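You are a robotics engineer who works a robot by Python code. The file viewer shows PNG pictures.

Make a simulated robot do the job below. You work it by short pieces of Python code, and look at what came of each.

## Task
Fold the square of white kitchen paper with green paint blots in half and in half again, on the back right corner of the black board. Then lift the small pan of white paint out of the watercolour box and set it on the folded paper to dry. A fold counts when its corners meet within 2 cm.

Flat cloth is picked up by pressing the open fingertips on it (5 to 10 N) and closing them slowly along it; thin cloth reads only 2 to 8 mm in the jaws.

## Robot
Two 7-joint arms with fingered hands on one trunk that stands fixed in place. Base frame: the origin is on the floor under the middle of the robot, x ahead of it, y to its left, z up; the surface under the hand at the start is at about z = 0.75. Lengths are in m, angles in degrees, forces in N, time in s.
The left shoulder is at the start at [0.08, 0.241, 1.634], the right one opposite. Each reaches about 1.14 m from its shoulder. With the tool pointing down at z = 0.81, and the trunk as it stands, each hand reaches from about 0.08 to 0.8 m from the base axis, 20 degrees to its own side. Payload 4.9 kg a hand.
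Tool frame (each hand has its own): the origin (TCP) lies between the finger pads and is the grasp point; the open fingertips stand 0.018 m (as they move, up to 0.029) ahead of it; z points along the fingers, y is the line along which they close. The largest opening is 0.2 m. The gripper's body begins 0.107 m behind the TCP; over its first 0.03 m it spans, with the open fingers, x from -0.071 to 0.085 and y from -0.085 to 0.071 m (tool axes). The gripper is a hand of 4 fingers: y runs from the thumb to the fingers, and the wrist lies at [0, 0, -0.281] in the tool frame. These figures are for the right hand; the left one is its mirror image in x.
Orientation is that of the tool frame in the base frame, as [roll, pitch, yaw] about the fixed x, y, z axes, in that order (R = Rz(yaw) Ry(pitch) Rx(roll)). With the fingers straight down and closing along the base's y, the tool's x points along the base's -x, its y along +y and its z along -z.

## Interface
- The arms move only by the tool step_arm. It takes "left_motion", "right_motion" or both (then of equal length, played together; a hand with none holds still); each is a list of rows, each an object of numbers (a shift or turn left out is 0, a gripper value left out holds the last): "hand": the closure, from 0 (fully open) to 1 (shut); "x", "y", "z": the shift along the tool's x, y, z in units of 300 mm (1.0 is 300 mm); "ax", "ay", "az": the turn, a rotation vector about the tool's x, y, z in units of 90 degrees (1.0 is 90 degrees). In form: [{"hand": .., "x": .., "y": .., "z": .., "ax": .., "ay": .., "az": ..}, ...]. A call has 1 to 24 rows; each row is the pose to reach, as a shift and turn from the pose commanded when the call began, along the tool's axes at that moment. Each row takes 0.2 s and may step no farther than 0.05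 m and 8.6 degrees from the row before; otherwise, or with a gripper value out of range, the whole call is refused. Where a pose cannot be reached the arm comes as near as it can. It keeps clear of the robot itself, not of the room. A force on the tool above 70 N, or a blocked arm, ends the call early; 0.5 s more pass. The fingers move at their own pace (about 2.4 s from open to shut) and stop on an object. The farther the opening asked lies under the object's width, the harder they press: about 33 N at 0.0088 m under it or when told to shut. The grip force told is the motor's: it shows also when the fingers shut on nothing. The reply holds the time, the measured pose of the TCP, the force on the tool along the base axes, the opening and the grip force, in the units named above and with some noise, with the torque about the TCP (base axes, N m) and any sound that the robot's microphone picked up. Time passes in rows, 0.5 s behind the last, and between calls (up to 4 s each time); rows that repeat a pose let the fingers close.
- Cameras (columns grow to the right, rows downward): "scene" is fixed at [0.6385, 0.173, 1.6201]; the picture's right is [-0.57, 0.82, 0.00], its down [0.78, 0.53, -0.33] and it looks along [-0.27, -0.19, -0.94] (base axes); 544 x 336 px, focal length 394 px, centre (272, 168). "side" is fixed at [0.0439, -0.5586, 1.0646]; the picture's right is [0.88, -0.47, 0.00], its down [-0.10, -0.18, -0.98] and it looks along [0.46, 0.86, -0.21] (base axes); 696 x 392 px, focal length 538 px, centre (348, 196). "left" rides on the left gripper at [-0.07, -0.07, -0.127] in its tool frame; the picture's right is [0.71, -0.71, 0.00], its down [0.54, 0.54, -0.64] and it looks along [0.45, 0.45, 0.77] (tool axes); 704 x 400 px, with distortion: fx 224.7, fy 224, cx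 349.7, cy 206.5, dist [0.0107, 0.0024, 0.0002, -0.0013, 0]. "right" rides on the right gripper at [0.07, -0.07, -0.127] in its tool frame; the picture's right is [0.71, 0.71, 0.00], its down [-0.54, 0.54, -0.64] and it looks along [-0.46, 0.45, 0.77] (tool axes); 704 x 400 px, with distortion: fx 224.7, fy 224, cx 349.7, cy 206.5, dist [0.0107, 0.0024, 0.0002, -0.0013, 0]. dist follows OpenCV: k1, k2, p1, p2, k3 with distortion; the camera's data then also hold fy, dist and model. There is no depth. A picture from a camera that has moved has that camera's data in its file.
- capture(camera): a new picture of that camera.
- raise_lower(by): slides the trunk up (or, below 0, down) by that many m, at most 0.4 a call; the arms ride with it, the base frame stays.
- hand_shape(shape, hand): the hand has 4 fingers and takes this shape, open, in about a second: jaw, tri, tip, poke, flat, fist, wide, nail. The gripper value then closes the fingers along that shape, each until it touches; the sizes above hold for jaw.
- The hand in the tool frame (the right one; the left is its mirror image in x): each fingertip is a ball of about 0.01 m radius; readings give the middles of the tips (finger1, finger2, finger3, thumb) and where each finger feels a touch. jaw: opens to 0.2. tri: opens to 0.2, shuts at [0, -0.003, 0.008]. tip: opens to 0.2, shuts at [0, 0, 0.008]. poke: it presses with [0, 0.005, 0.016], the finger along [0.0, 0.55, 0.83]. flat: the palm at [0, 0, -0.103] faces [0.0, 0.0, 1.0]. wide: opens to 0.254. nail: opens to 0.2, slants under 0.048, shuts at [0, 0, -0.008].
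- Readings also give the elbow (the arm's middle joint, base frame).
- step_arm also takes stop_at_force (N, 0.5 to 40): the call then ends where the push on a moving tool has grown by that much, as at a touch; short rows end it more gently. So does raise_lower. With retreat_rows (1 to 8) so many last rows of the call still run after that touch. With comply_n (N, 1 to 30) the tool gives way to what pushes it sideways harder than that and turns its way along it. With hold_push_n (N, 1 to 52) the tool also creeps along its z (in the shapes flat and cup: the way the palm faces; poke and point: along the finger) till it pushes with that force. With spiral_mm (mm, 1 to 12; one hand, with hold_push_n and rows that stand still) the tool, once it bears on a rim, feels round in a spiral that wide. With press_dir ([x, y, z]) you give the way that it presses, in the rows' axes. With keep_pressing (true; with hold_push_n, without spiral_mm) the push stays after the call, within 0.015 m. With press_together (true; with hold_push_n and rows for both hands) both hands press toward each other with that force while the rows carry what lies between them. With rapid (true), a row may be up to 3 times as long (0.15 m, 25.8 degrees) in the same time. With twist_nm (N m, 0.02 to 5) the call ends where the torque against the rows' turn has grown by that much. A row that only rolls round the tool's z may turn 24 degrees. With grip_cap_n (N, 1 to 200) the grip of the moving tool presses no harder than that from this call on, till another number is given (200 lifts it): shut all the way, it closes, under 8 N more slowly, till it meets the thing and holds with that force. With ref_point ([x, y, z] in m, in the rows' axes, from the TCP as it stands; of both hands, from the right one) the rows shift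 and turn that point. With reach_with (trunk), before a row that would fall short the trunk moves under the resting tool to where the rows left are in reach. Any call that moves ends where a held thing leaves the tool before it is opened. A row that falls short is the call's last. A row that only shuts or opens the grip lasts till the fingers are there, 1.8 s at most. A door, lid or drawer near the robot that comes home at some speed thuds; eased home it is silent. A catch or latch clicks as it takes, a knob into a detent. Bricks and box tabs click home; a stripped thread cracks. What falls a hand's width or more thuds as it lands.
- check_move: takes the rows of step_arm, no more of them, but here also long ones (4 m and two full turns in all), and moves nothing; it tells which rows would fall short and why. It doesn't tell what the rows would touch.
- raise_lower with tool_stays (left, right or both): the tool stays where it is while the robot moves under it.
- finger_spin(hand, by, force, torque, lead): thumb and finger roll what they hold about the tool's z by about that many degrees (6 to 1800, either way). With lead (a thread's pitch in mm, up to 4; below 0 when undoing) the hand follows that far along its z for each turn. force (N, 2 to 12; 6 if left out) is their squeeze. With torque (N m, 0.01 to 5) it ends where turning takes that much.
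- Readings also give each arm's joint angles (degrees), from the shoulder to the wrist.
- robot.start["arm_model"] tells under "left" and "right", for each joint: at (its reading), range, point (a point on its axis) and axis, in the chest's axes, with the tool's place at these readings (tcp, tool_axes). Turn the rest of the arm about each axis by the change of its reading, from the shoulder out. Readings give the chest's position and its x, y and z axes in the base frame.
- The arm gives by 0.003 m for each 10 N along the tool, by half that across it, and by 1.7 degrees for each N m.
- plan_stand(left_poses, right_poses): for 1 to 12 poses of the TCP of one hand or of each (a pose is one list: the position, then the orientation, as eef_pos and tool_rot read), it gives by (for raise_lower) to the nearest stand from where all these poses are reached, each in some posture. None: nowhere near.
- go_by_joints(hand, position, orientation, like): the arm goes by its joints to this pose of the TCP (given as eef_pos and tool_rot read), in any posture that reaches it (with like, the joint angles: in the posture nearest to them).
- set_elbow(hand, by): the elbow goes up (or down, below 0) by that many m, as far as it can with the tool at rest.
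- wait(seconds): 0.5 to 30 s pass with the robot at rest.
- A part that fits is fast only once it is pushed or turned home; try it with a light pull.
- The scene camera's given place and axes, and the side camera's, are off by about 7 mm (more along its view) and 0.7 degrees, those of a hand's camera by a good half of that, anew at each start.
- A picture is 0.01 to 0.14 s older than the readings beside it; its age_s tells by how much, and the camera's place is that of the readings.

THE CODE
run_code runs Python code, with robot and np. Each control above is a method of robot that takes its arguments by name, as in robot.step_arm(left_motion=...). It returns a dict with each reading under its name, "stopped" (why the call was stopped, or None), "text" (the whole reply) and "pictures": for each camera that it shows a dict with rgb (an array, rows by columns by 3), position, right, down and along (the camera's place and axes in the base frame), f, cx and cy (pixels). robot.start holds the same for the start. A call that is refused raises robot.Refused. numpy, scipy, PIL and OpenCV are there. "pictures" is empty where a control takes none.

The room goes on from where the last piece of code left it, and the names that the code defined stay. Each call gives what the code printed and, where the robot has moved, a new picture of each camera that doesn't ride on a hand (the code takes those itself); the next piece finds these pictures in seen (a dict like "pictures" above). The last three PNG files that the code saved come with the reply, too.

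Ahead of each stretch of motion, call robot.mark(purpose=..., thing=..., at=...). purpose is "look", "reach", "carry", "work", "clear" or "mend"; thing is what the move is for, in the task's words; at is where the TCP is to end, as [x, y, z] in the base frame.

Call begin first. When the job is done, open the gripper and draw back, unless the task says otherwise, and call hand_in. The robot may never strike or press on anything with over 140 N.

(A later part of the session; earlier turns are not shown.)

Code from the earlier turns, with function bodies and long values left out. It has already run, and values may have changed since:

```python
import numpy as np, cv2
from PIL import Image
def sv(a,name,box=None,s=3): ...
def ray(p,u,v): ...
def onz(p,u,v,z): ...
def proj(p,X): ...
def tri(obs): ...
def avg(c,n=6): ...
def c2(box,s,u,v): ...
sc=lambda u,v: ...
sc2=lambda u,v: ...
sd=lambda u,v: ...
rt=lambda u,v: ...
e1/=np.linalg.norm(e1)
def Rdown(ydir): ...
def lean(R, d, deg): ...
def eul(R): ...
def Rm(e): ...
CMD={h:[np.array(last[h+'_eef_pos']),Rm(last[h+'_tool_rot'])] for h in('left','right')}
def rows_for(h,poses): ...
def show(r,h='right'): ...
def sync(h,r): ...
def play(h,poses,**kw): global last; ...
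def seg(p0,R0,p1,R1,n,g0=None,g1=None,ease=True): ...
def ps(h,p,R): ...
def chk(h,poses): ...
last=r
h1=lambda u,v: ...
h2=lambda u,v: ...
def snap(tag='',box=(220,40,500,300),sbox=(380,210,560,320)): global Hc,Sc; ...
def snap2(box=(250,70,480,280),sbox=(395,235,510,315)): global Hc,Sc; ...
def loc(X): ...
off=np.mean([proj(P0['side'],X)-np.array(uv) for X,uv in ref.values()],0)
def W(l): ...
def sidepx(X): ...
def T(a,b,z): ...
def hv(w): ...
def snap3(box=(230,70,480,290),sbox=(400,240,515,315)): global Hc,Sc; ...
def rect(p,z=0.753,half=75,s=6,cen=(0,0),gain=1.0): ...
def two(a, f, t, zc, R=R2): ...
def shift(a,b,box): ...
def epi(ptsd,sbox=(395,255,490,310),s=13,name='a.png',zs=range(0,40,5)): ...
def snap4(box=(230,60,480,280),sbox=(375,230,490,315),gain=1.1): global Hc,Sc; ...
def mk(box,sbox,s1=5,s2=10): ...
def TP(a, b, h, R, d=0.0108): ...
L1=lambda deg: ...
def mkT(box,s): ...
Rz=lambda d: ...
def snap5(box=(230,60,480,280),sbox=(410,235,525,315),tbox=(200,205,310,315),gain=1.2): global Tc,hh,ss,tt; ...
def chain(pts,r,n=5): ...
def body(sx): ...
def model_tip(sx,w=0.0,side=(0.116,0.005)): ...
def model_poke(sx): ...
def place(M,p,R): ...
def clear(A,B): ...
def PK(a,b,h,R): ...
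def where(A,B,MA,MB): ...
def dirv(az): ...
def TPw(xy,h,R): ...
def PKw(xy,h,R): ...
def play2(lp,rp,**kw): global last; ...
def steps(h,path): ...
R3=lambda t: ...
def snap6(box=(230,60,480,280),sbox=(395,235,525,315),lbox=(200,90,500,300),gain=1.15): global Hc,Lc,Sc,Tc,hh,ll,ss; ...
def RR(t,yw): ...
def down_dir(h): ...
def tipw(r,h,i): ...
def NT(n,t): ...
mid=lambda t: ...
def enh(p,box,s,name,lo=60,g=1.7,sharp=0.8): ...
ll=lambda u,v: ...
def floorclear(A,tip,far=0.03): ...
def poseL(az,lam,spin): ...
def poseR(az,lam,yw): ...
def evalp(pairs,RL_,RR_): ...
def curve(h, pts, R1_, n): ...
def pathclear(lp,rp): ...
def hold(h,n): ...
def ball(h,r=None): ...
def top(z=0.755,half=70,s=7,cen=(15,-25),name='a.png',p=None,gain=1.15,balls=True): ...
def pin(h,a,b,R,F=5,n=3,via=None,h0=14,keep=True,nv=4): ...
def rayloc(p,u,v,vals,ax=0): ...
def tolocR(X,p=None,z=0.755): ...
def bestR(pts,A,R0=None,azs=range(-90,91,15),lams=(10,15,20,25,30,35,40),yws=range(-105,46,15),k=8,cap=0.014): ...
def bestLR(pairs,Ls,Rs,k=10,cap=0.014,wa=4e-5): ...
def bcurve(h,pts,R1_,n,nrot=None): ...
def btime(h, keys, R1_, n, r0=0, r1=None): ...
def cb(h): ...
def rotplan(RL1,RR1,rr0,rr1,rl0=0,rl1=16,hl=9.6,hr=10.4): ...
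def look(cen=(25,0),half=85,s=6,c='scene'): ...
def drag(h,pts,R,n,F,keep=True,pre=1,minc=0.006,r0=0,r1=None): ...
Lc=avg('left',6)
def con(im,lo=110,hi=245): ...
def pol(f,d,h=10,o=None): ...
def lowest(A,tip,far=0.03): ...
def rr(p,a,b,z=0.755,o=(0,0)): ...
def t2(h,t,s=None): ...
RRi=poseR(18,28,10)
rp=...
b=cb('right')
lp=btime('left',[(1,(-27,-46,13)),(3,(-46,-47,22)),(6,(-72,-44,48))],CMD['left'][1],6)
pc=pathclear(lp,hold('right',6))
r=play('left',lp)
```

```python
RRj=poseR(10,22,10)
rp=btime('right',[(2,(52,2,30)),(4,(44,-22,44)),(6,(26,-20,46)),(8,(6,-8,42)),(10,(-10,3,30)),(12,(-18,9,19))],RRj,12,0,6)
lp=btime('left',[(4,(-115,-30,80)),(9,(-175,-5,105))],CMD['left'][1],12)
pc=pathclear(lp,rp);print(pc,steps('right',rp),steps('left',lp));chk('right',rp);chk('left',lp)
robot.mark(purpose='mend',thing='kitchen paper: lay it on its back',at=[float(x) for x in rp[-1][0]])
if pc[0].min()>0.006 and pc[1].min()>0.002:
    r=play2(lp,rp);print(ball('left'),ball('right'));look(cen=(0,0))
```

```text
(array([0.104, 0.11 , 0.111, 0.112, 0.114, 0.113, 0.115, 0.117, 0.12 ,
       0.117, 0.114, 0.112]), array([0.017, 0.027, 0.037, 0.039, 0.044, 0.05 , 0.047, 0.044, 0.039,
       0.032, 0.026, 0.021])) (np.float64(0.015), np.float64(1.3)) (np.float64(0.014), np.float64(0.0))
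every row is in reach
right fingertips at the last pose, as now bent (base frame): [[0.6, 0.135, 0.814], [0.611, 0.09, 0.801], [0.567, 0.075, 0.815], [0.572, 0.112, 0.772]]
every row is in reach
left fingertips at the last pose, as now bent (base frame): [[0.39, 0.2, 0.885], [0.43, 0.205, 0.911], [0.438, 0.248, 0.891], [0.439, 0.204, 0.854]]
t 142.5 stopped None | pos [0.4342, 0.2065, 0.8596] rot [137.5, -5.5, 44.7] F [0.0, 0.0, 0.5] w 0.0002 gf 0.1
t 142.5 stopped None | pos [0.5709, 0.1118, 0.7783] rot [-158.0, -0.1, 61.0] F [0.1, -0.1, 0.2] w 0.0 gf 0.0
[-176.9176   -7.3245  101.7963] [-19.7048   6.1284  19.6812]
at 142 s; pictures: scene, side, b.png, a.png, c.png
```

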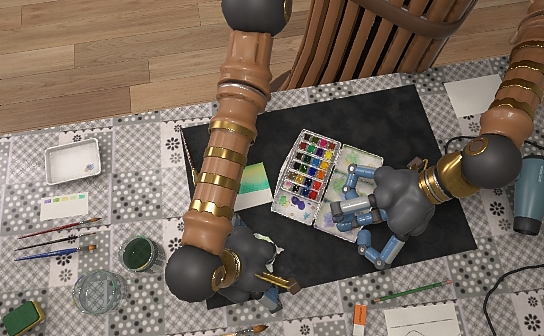

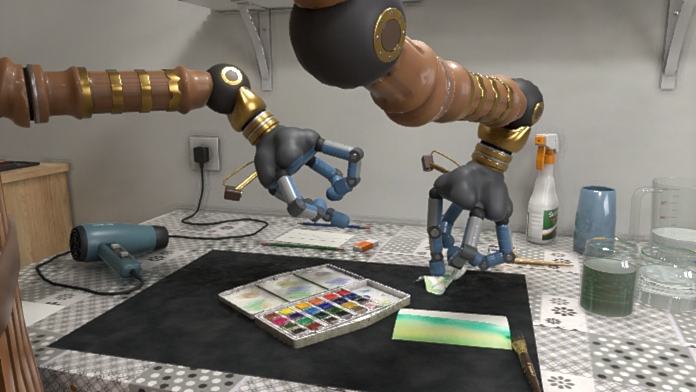

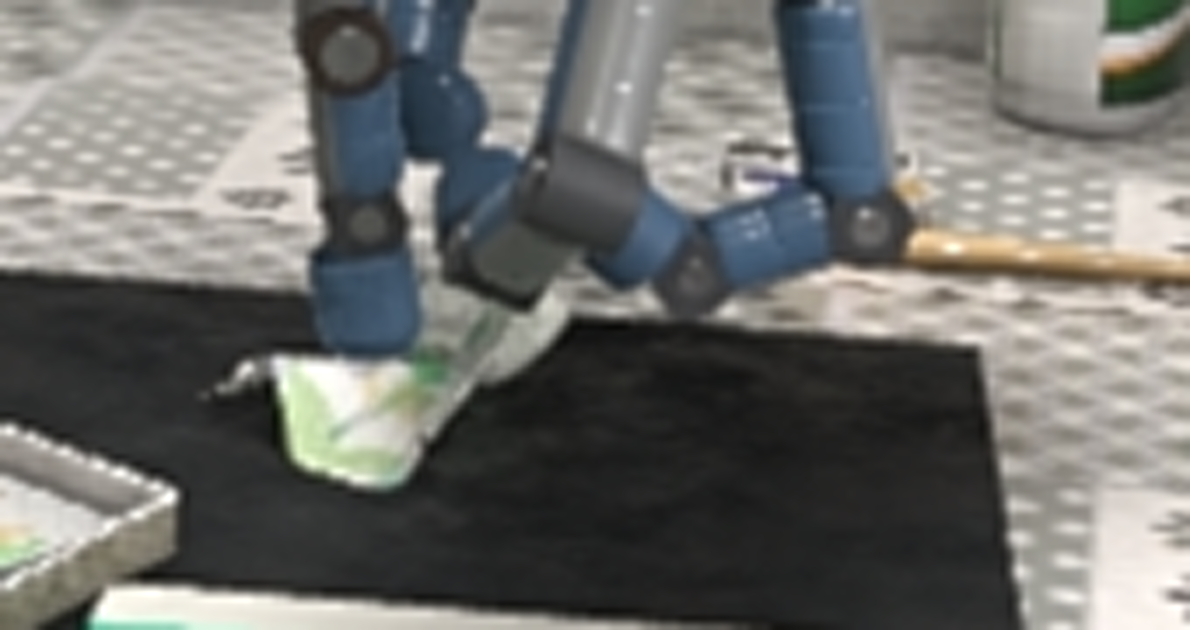

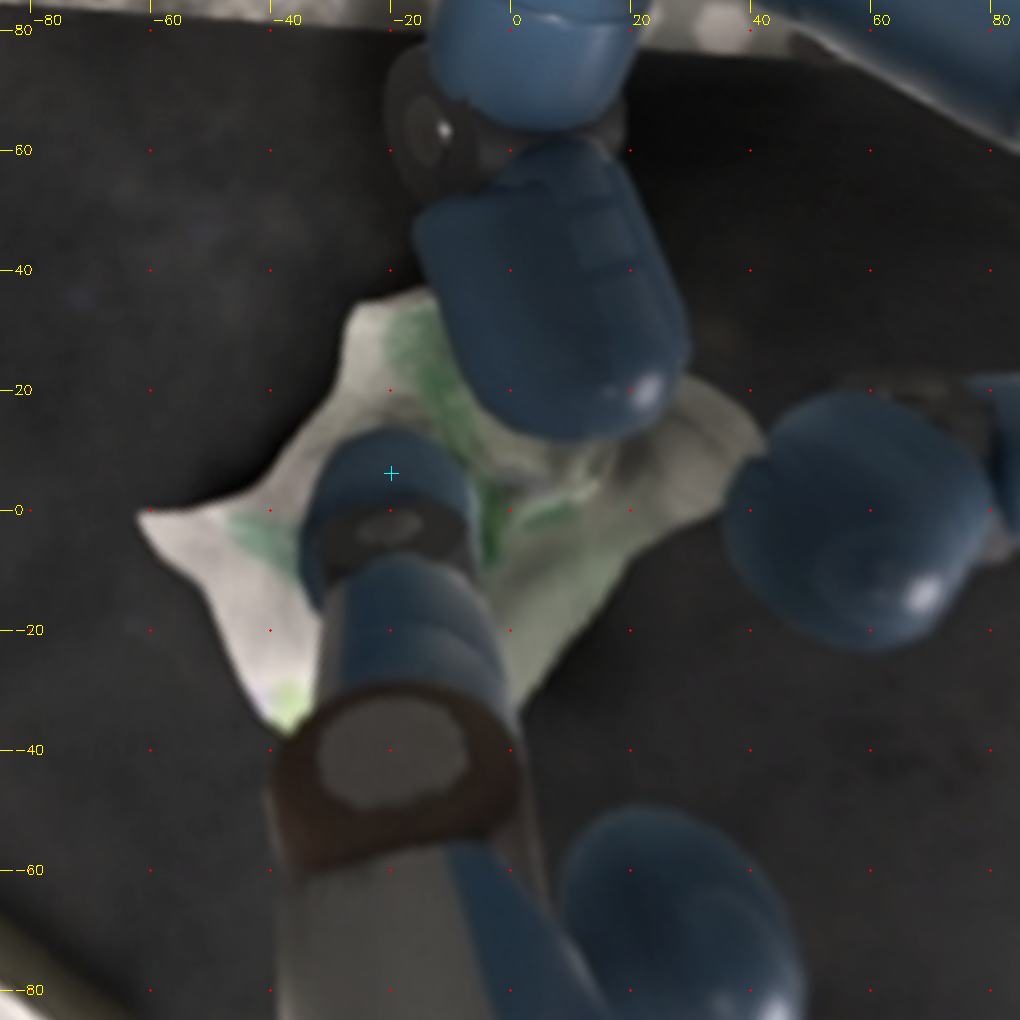

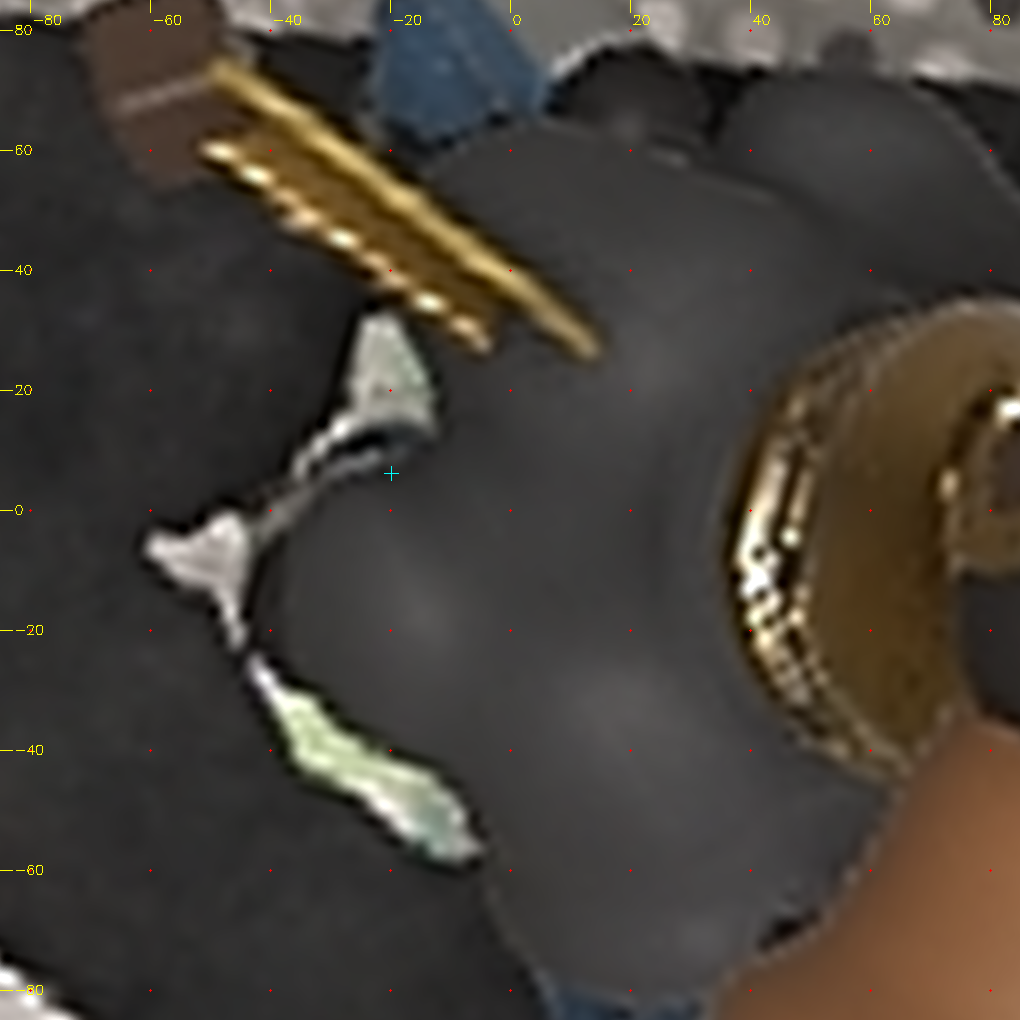

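```python
RU=Rz(3)@Rdown(e1)
p=curve('right',[CMD['right'][0]+np.array([0,0,0.022]),T(-3,-2,0.752+0.078)],RU,6)
print(steps('right',p))
robot.mark(purpose='mend',thing='kitchen paper: spread it with four fingertips',at=[float(x) for x in T(-3,-2,0.771)])
r=play('right',p)
last=r=robot.hand_shape(shape='jaw',hand='right');print(r['right_fingertips'],r['right_grip_width'])
look(cen=(0,0)); sv(np.clip(Lc['rgb']*1.1,0,255).astype(np.uint8),'c.png',(200,60,450,260),5)
```

```text
(np.float64(0.011), np.float64(4.7))
t 144.1 stopped None | pos [0.5745, 0.0965, 0.8309] rot [180.0, -0.1, 53.8] F [0.7, -0.2, 0.0] w 0.0 gf 0.0
[[0.1075, -0.0003, 0.009], [0.0004, 0.1081, 0.0089], [-0.108, -0.0002, 0.0084], [-0.0007, -0.1074, 0.0098]] 0.1944
at 145 s; pictures: scene, side, b.png, a.png, c.png
```

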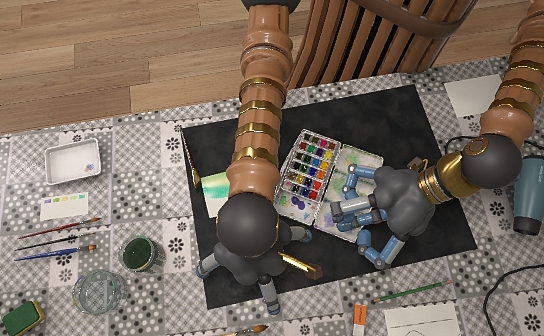

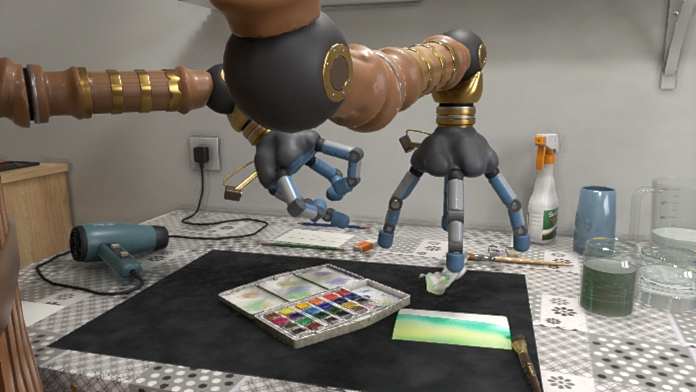

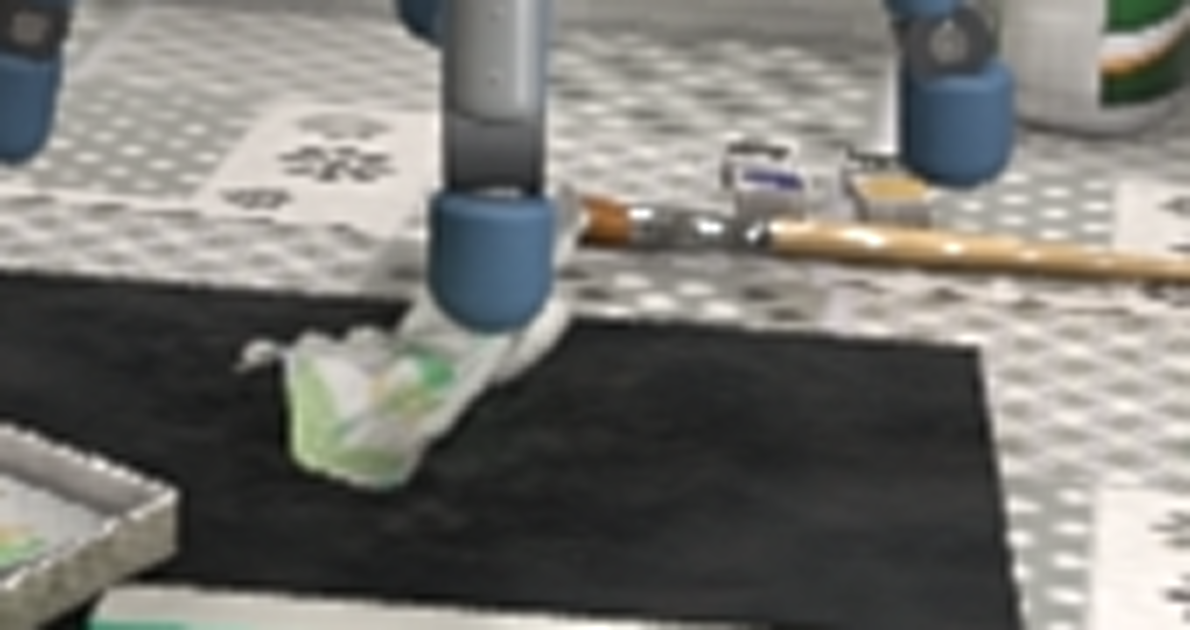

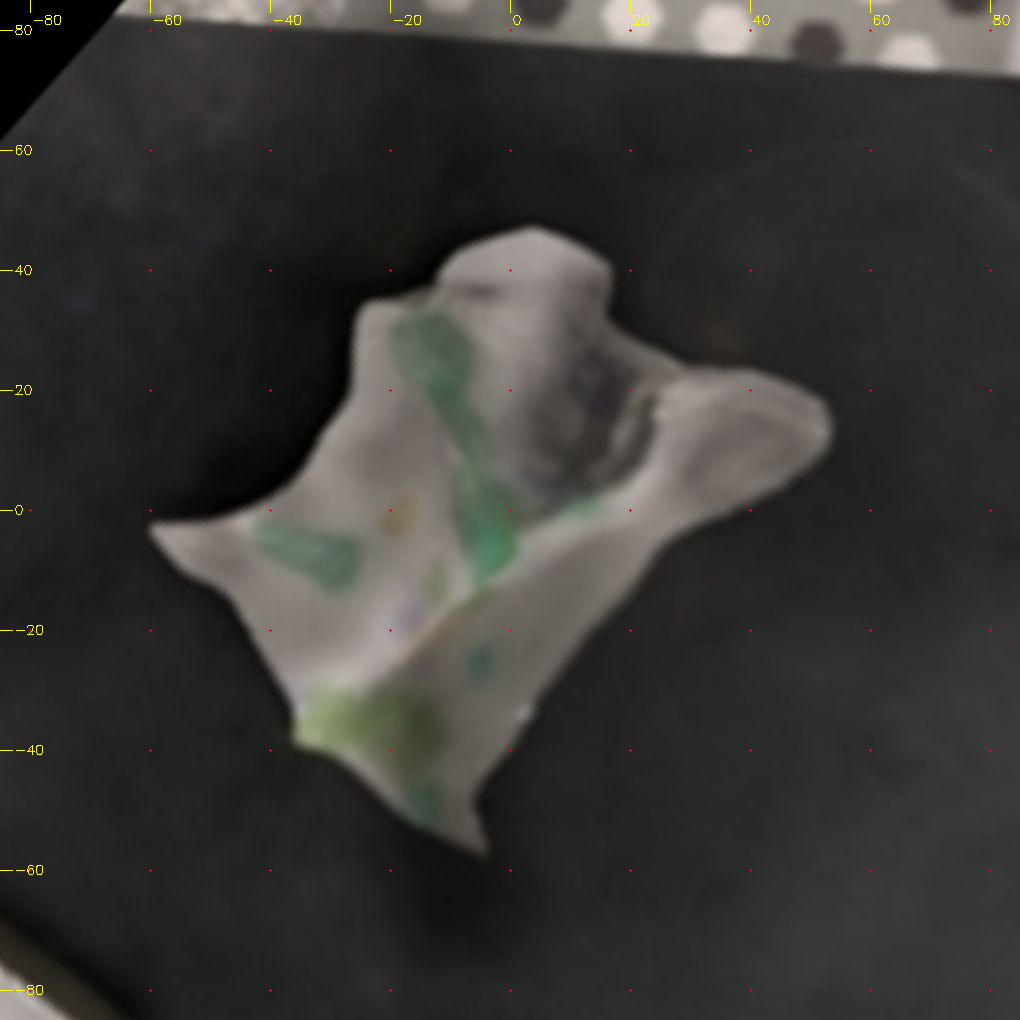

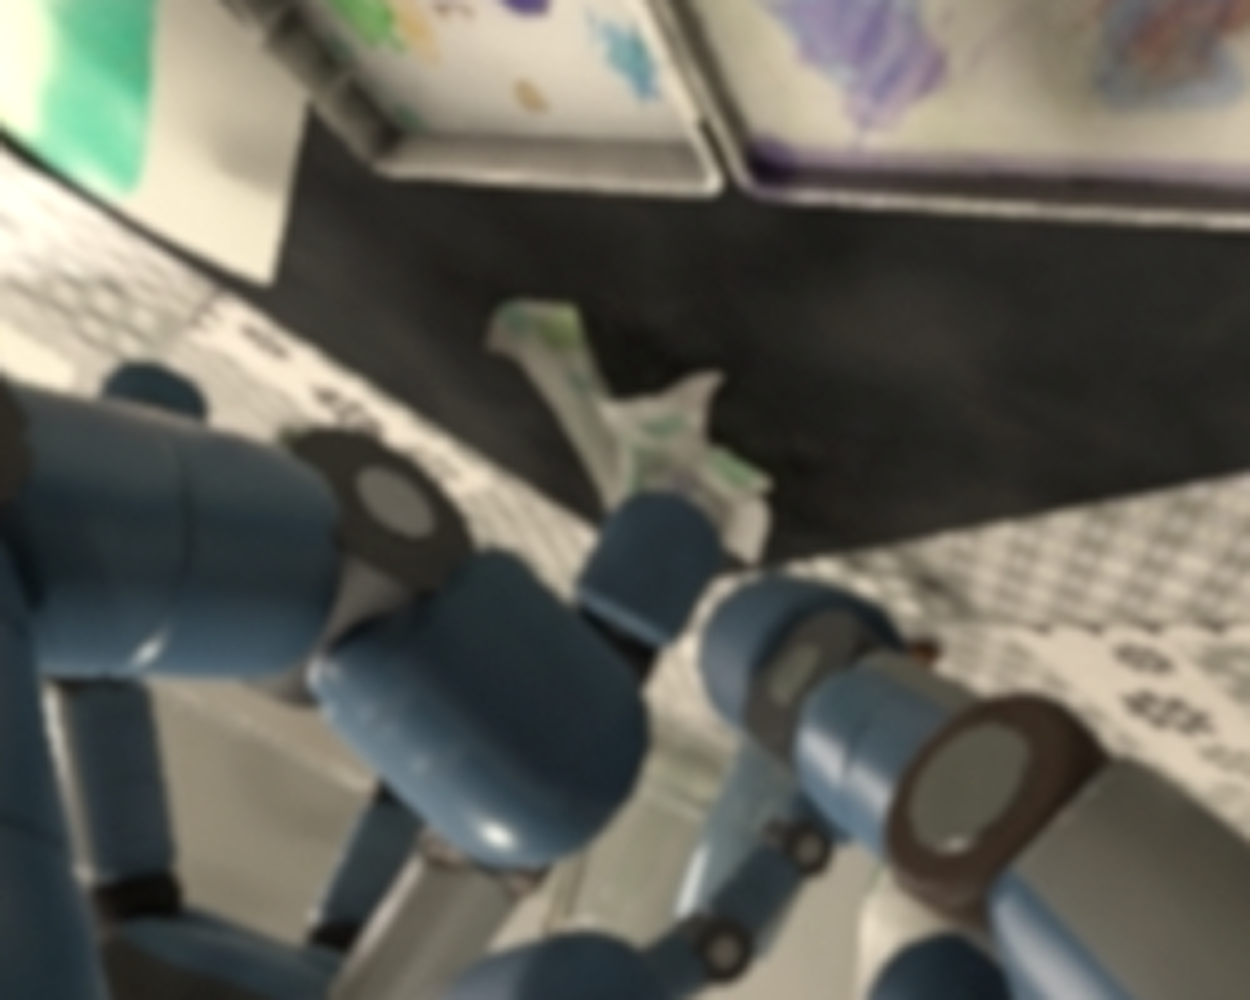

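```python
Hc=avg('right',8);Sc=avg('side',8);Lc=avg('left',8)
def SS(u,v,box=(385,225),s=7): return (Sc,*(np.array(c2(box,s,u,v))+off))
def LL(u,v,box=(200,60),s=5): return (Lc,*c2(box,s,u,v))
def t3(*o):
    X,e=tri(list(o));return np.round(loc(X),1),e
print('B',t3(rr(Hc,53,14),SS(572,190)))
print('C',t3(rr(Hc,-4,-57),LL(490,348)))
print('D',t3(rr(Hc,-60,-3),LL(724,374),SS(238,362)))
print('DCmid',t3(rr(Hc,-36,-38),LL(578,305)),t3(rr(Hc,-36,-38),SS(295,460)))
print('ADmid',t3(rr(Hc,-24,35),LL(770,487)))
print('centre',t3(rr(Hc,-3,-7),SS(432,370)))
Image.fromarray(con(rect(Hc,0.755,70,7,(0,0),1.0),40,180)).save('a.png')
sv(Sc,'b.png',(410,240,485,300),15)
sv(con(Lc['rgb'],30,190),'c.png',(285,110,365,180),14)
print(loc(np.array(Hc['position'])))
```

```text
B (array([24.1, 24.2, 46.8]), [0.0011, 0.0011])
C (array([ -7.4, -51. ,  11.4]), [0.001, 0.001])
D (array([-57. ,  -0.3,   4.5]), [0.0038, 0.0033, 0.0054])
DCmid (array([-35.8, -38.6,  -0.8]), [0.0012, 0.0012]) (array([-35.8, -39.9,  -0.7]), [0.0005, 0.0005])
ADmid (array([-25.1,  36.2,   5.8]), [0.0009, 0.0009])
centre (array([-6.4, -4.6, 10.1]), [0.0009, 0.0009])
[-74.3035  61.0322 204.8   ]
at 145 s; pictures: a.png, b.png, c.png
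```

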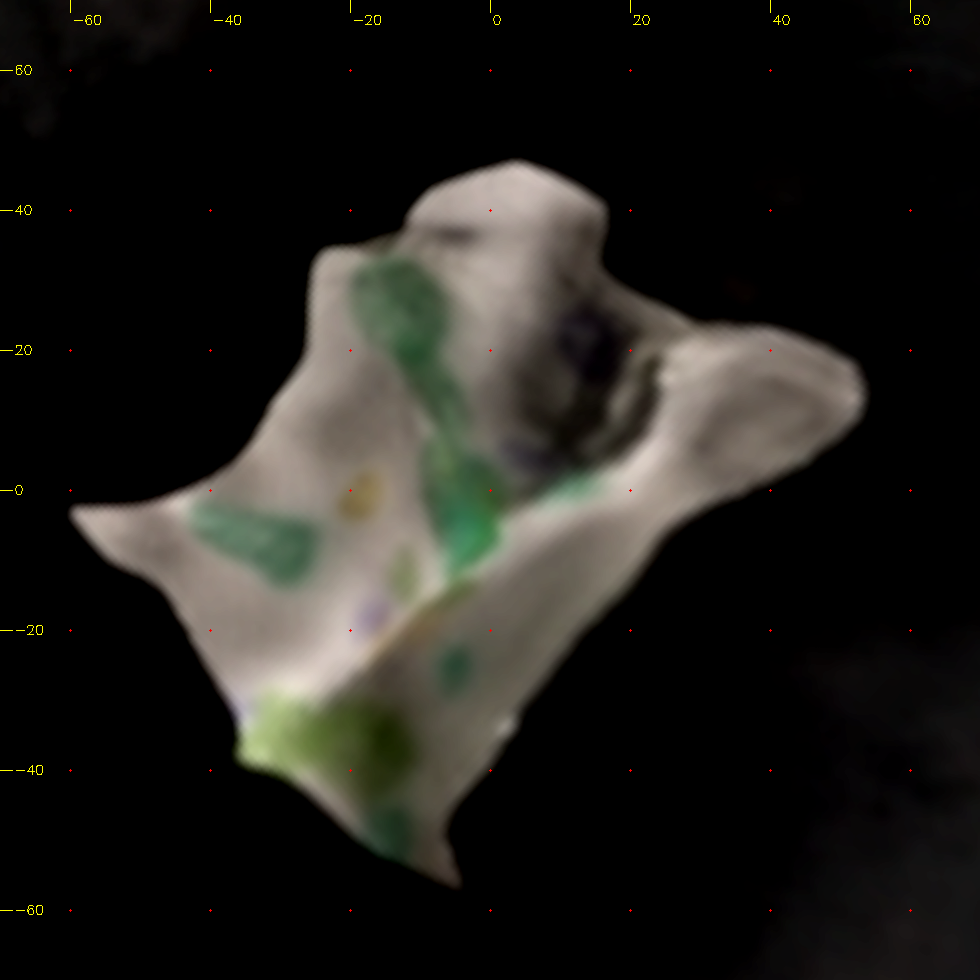

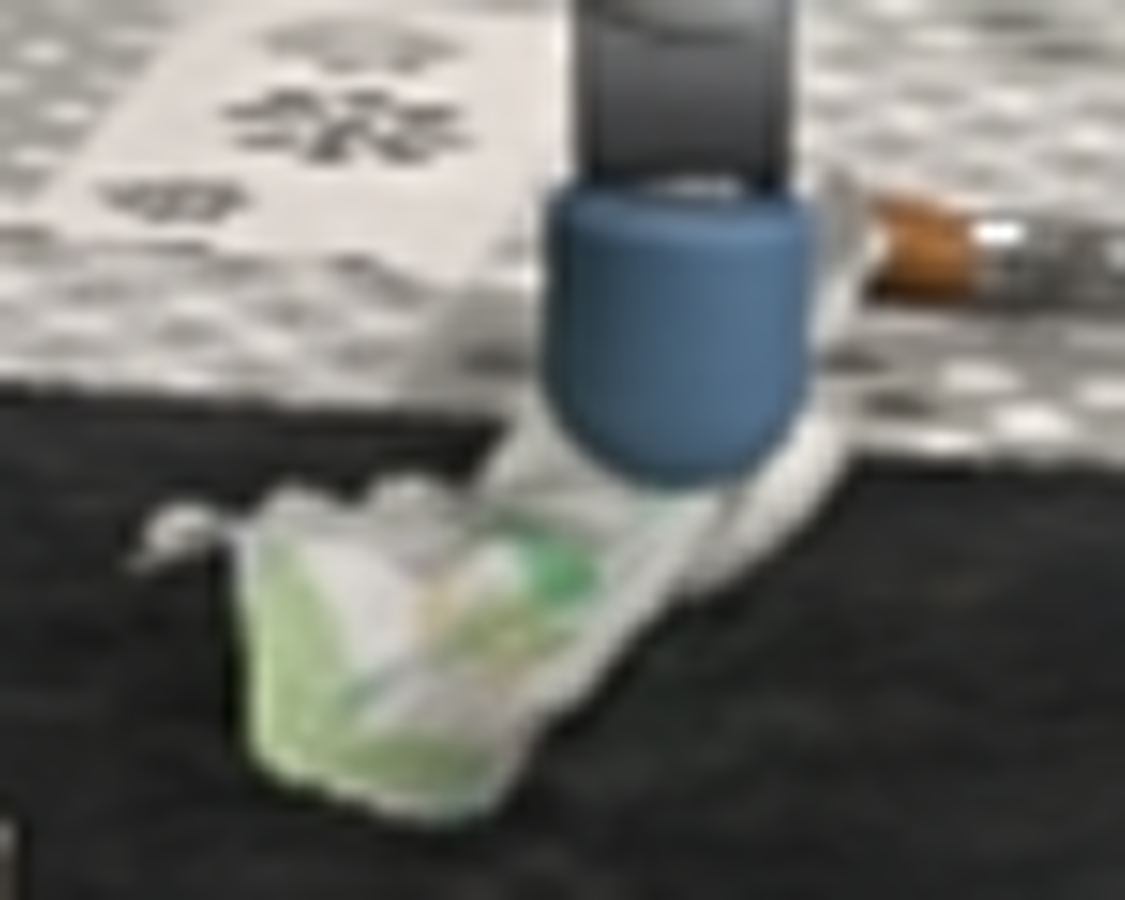

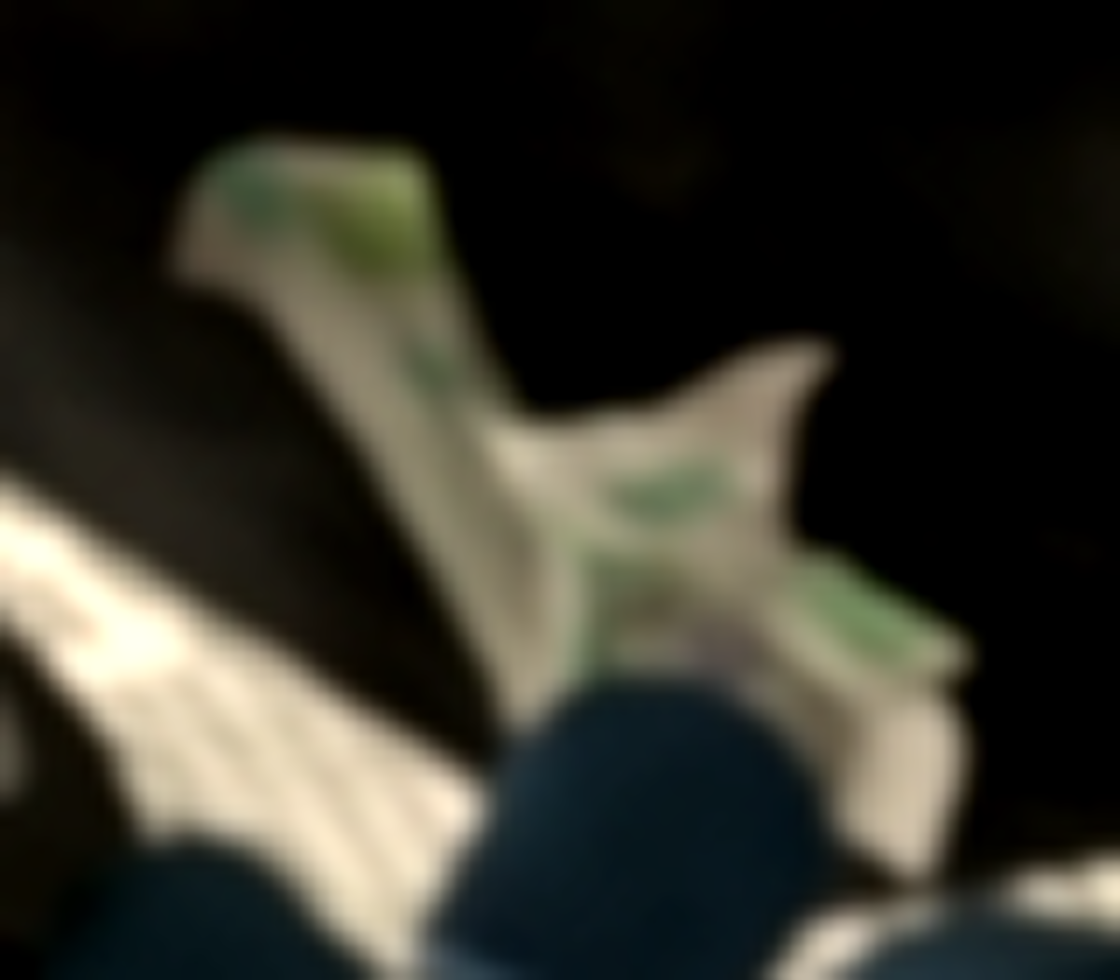

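```python
RU=Rz(6)@Rdown(e1)
p0,R0=CMD['right'];g=hv(0.014)
c0=T(-7,-1,0.752+0.070)
path=[(p0,R0,g),(c0,RU,g),(c0,RU,g)]+[(q[0],q[1],g) for q in seg(c0,RU,T(-7,-1,0.7745),RU,5)]
r=play('right',path);print(r['right_fingertips'])
r=play('right',[(CMD['right'][0],RU,None)]*5,hold_push_n=14,keep_pressing=True)
print(r['text'])
look(cen=(0,0))
```

```text
t 149.9 stopped None | pos [0.5731, 0.099, 0.7742] rot [-179.9, 0.1, 56.6] F [0.0, 0.2, 0.0] w 0.0139 gf 0.1
[[0.0159, -0.0005, 0.0088], [0.0, 0.0171, 0.0083], [-0.0155, 0.0003, 0.0081], [-0.0002, -0.0168, 0.008]]
t 151.4 stopped None | pos [0.5731, 0.0989, 0.7702] rot [-179.9, 0.0, 56.6] F [-1.4, -0.3, 15.0] w 0.0138 gf 0.0
t: 151.4
left_eef_pos: [0.4339, 0.2065, 0.8596]
left_tool_rot: [137.5, -5.5, 44.7]
left_ft_force: [0.2, 0.3, 1.0]
left_mean force: [0.05, -0.04, -0.02]
left_torque: [0.03, -0.03, -0.02]
left_grip_width: 0.0002
left_finger_force: 0.0
left_shape: poke
left_fingertips: [[-0.0329, 0.0003, -0.0385], [-0.0002, 0.0331, -0.0389], [0.0338, 0.0001, -0.0392], [-0.0007, 0.0002, 0.008]]
left_joint angles: [-10.7, -33.3, 17.4, 123.2, 41.5, -61.1, -59.4]
left_elbow: [-0.126, 0.291, 1.0966]
right_eef_pos: [0.5731, 0.0989, 0.7702]
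right_tool_rot: [-179.9, 0.0, 56.6]
right_ft_force: [-1.4, -0.3, 15.0]
right_mean force: [-1.43, -1.06, 12.08]
right_still pressing with: 14
right_torque: [-0.02, 0.09, 0.04]
right_grip_width: 0.0138
right_finger_force: 0.0
right_shape: jaw
right_fingertips: [[0.0151, 0.0006, 0.0079], [0.0003, 0.0161, 0.0081], [-0.0155, 0.0003, 0.0081], [-0.0003, -0.0158, 0.0081]]
right_joint angles: [-44.7, 19.4, 14.5, 72.4, -4.6, -91.1, 64.2]
right_elbow: [0.2196, -0.1163, 1.0851]
right joints allow a turn about the tool's z of: [110.0, -250.0]
trunk travel left (down, up): [-0.512, 0.328]
chest position: [0.0009, 0.0005, 1.4946]
chest axes: [[1.0, 0.0, -0.0009], [0.0, 1.0, -0.0011], [0.0009, 0.0011, 1.0]]
at 152 s; pictures: scene, side, b.png, a.png, c.png
```

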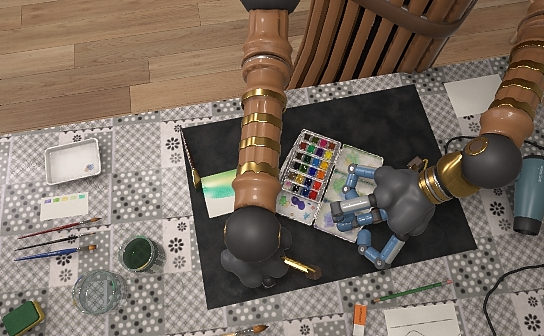

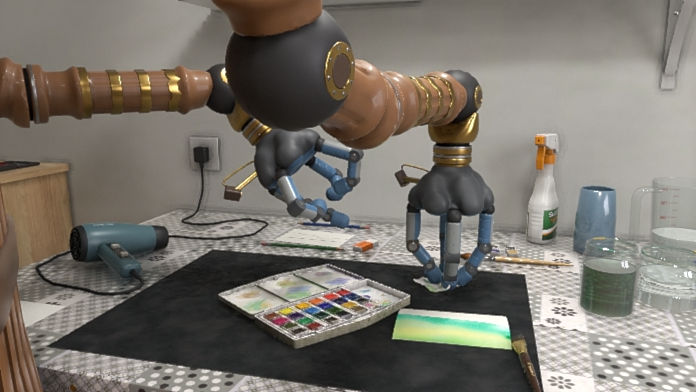

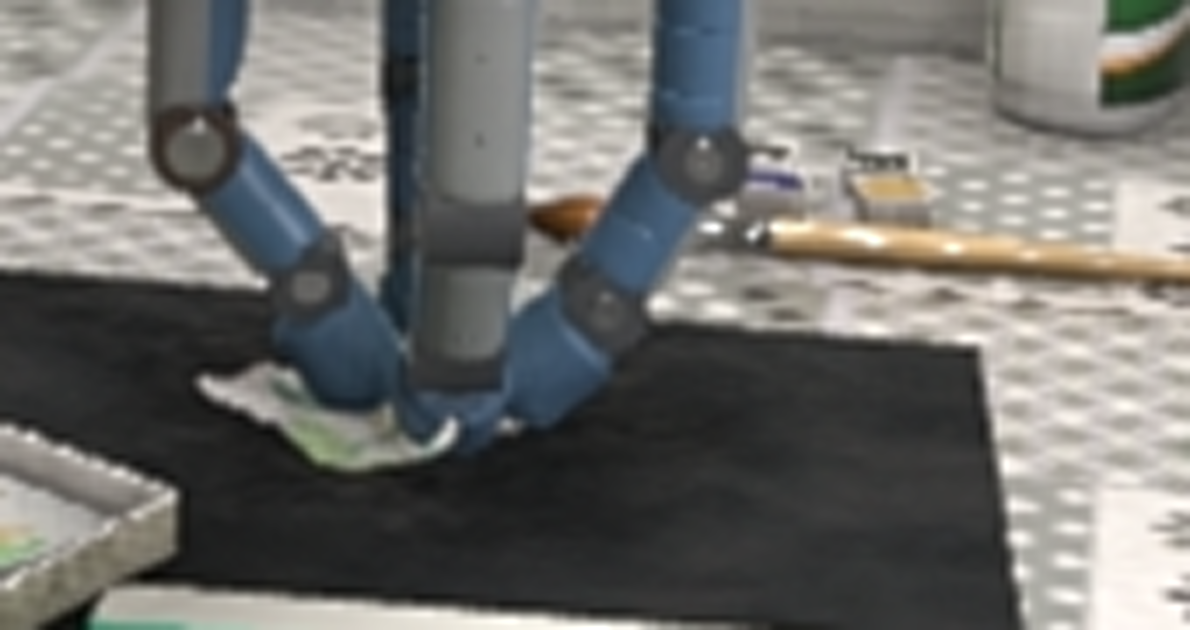

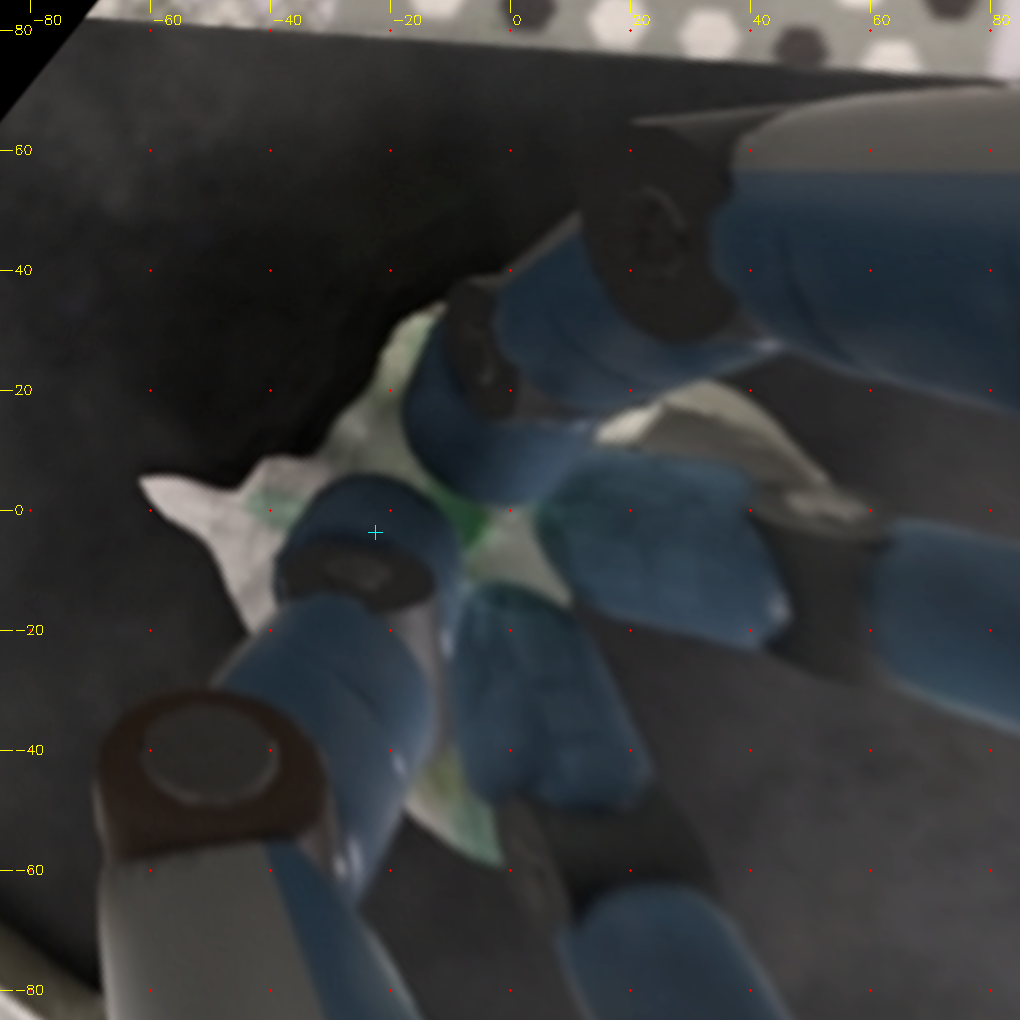

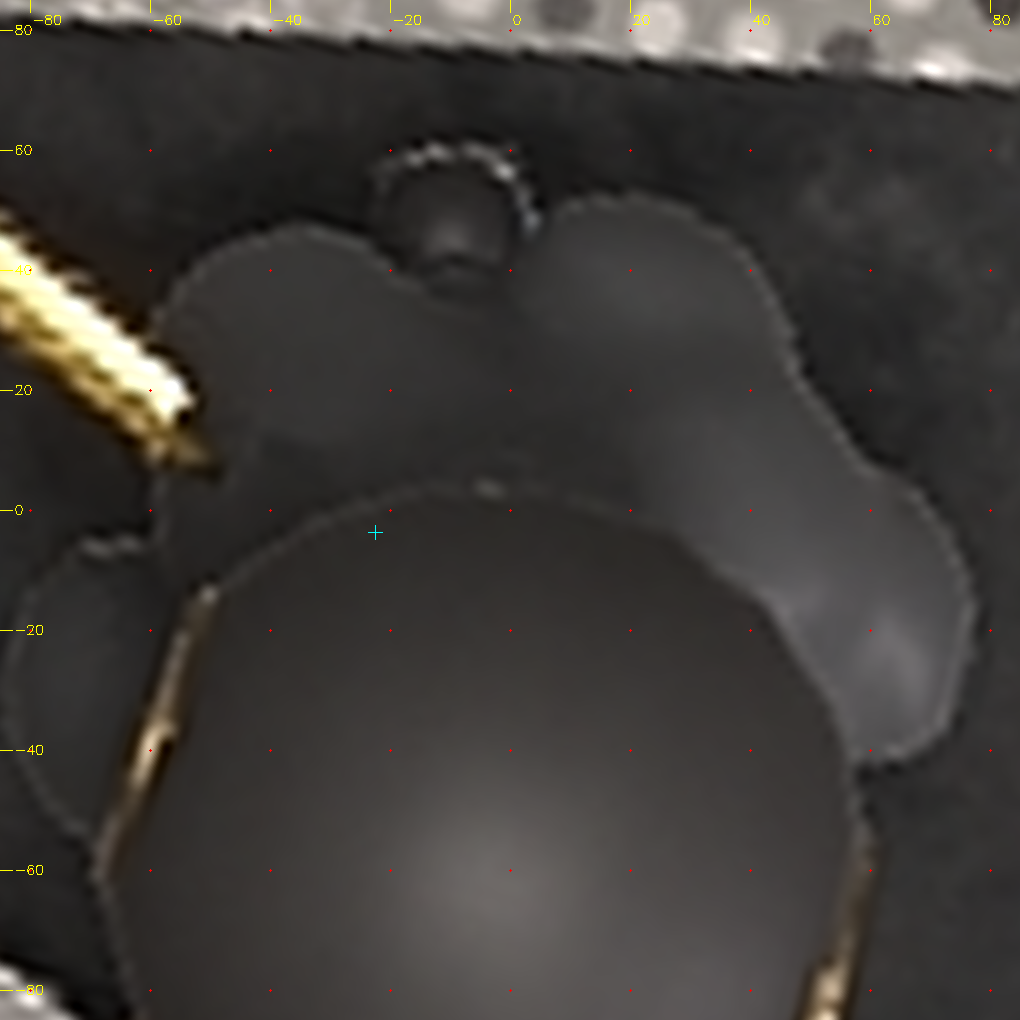

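```python
def tips(r=None):
    r=r or last; return np.round([loc(tipw(r,'right',i)) for i in range(4)],1)
def look4(cen=(0,0),half=85,s=6,lo=25,hi=200):
    global Hc,Sc,Lc
    robot.capture(camera='side');Hc=avg('right',5);Sc=avg('side',4);Lc=avg('left',4)
    im=con(rect(Hc,0.754,half,s,cen,1.0),lo,hi)
    for b in tips(): cv2.drawMarker(im,(int((b[0]-cen[0]+half)*s),int((half-(b[1]-cen[1]))*s)),(0,255,255),cv2.MARKER_CROSS,14,1)
    Image.fromarray(im).save('a.png');sv(Sc,'b.png',(385,235,535,315),7);sv(con(Lc['rgb'],20,200),'c.png',(265,95,385,205),8)
r=play('right',[(CMD['right'][0],CMD['right'][1],hv(0.042))],hold_push_n=12,keep_pressing=True)
print(r['right_torque'],tips()); look4()
```

```text
t 152.8 stopped None | pos [0.5725, 0.1004, 0.7679] rot [-179.5, 0.0, 56.6] F [-2.0, 1.4, 6.5] w 0.0466 gf 6.1
[0.12, 0.2, -0.02] [[-10.5  23.3  13.1]
 [ 16.7   1.1  11. ]
 [ -5.9 -26.5  10.7]
 [-36.7  -4.   11. ]]
at 153 s; pictures: scene, side, a.png, b.png, c.png
```

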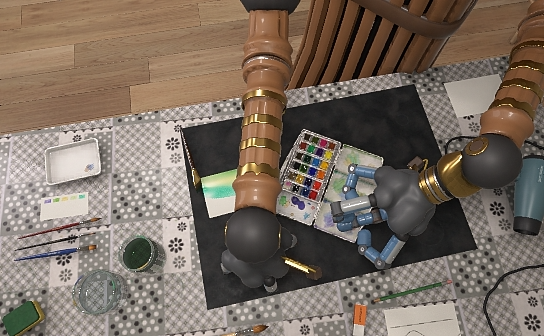

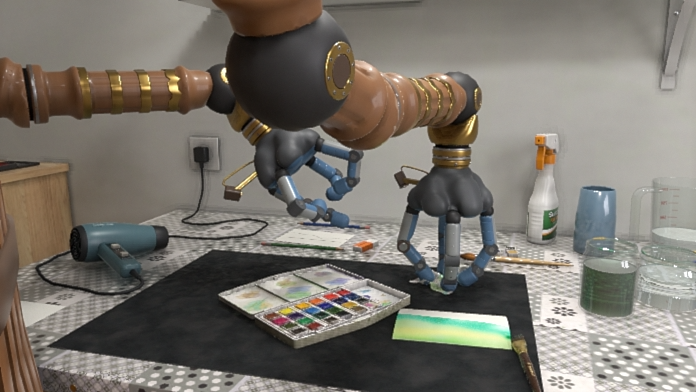

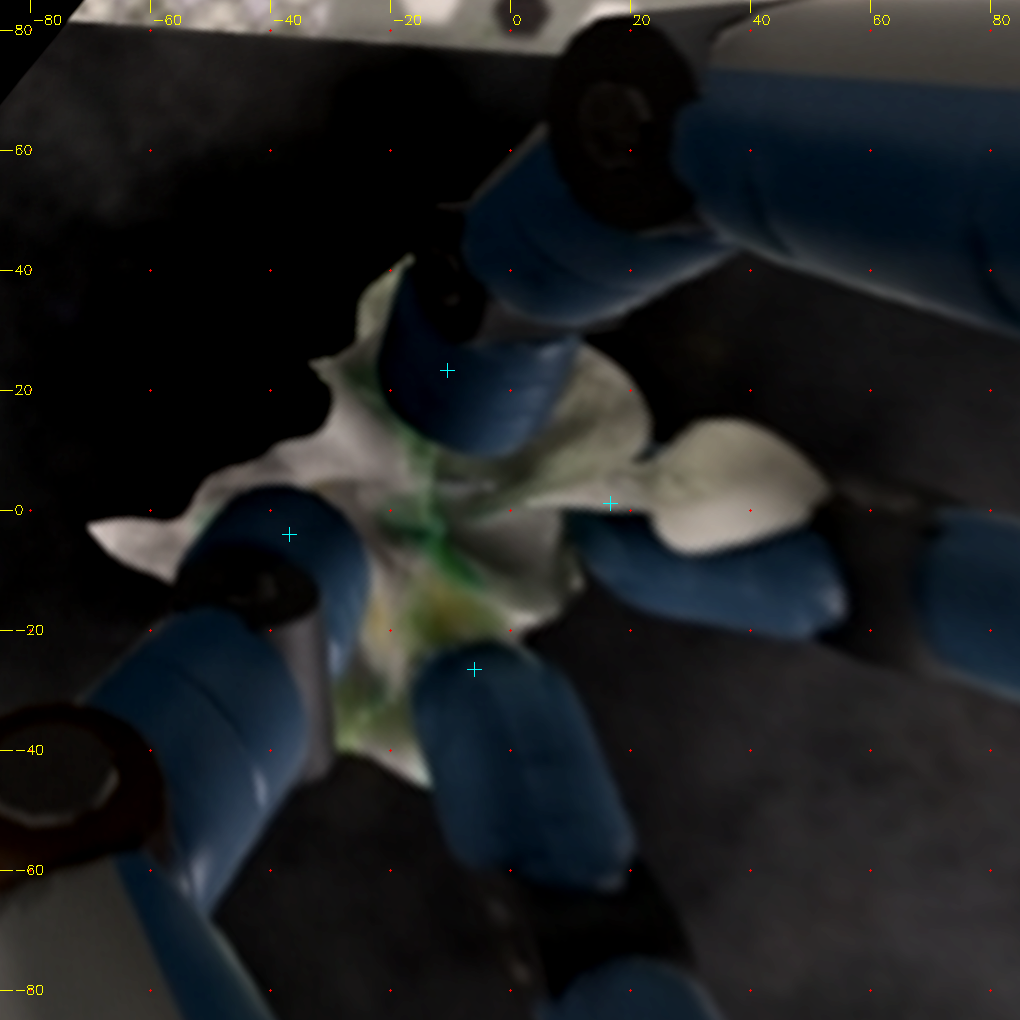

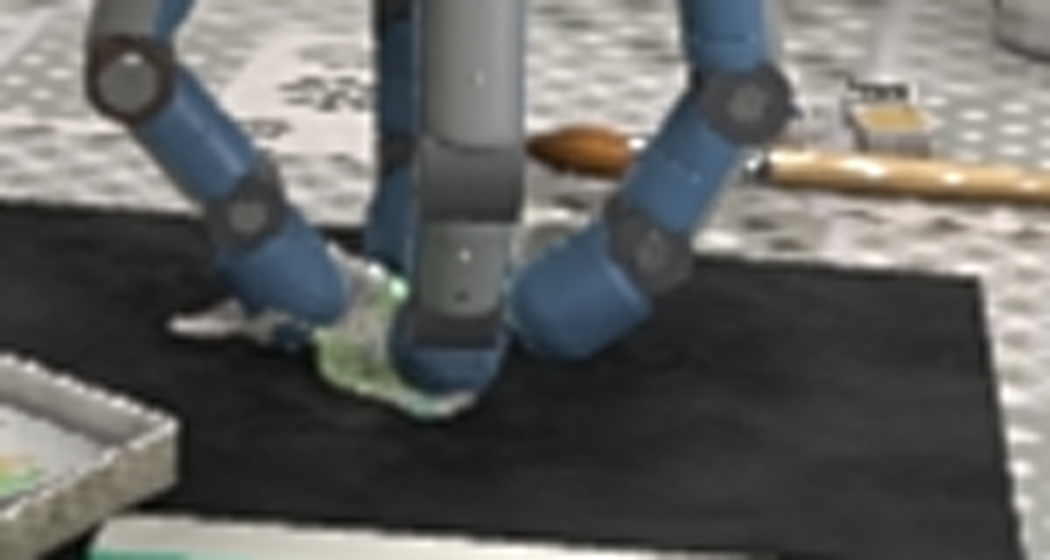

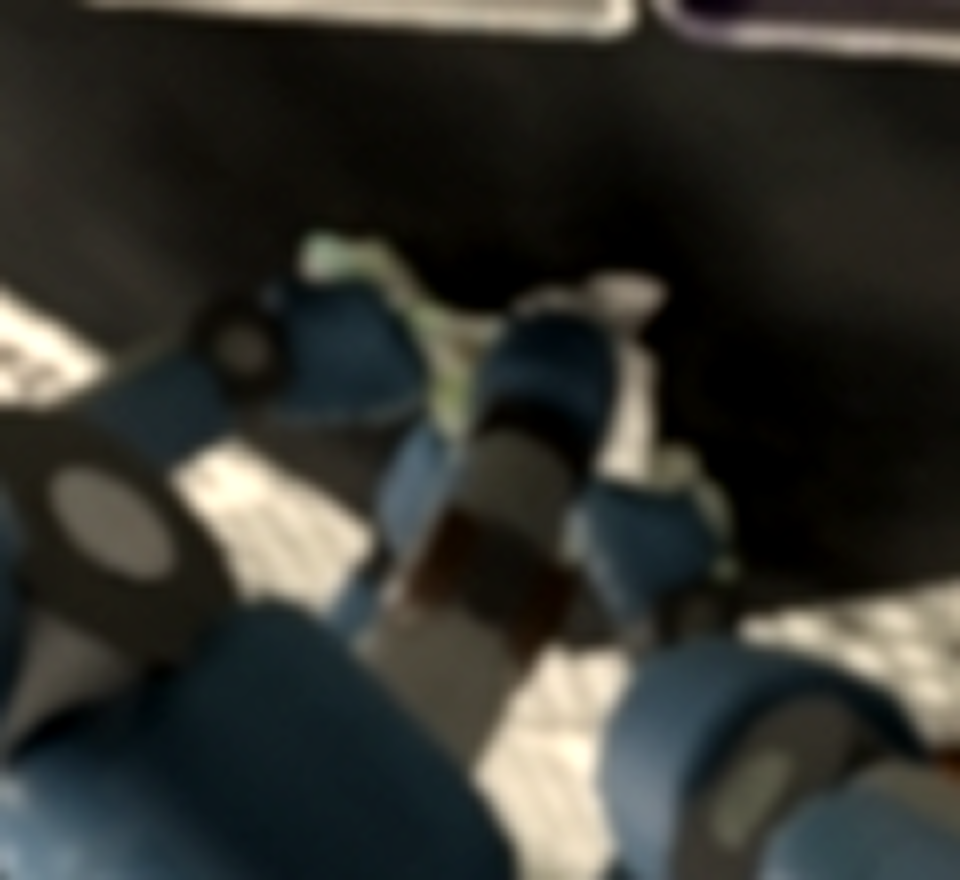

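```python
p0,R0=CMD['right']
path=[(p0+np.array([0,0,z]),R0,g) for z,g in ((0.006,hv(0.055)),(0.02,hv(0.07)),(0.04,hv(0.1)),(0.06,hv(0.14)),(0.068,hv(0.14)),(0.068,hv(0.14)))]
robot.mark(purpose='mend',thing='kitchen paper: let go',at=[float(x) for x in path[-1][0]])
r=play('right',path); look4(lo=30,hi=190)
```

```text
t 154.4 stopped None | pos [0.5714, 0.0974, 0.8311] rot [-179.9, 0.1, 56.6] F [0.6, 0.0, 0.4] w 0.1358 gf 0.1
at 154 s; pictures: scene, side, a.png, b.png, c.png
```

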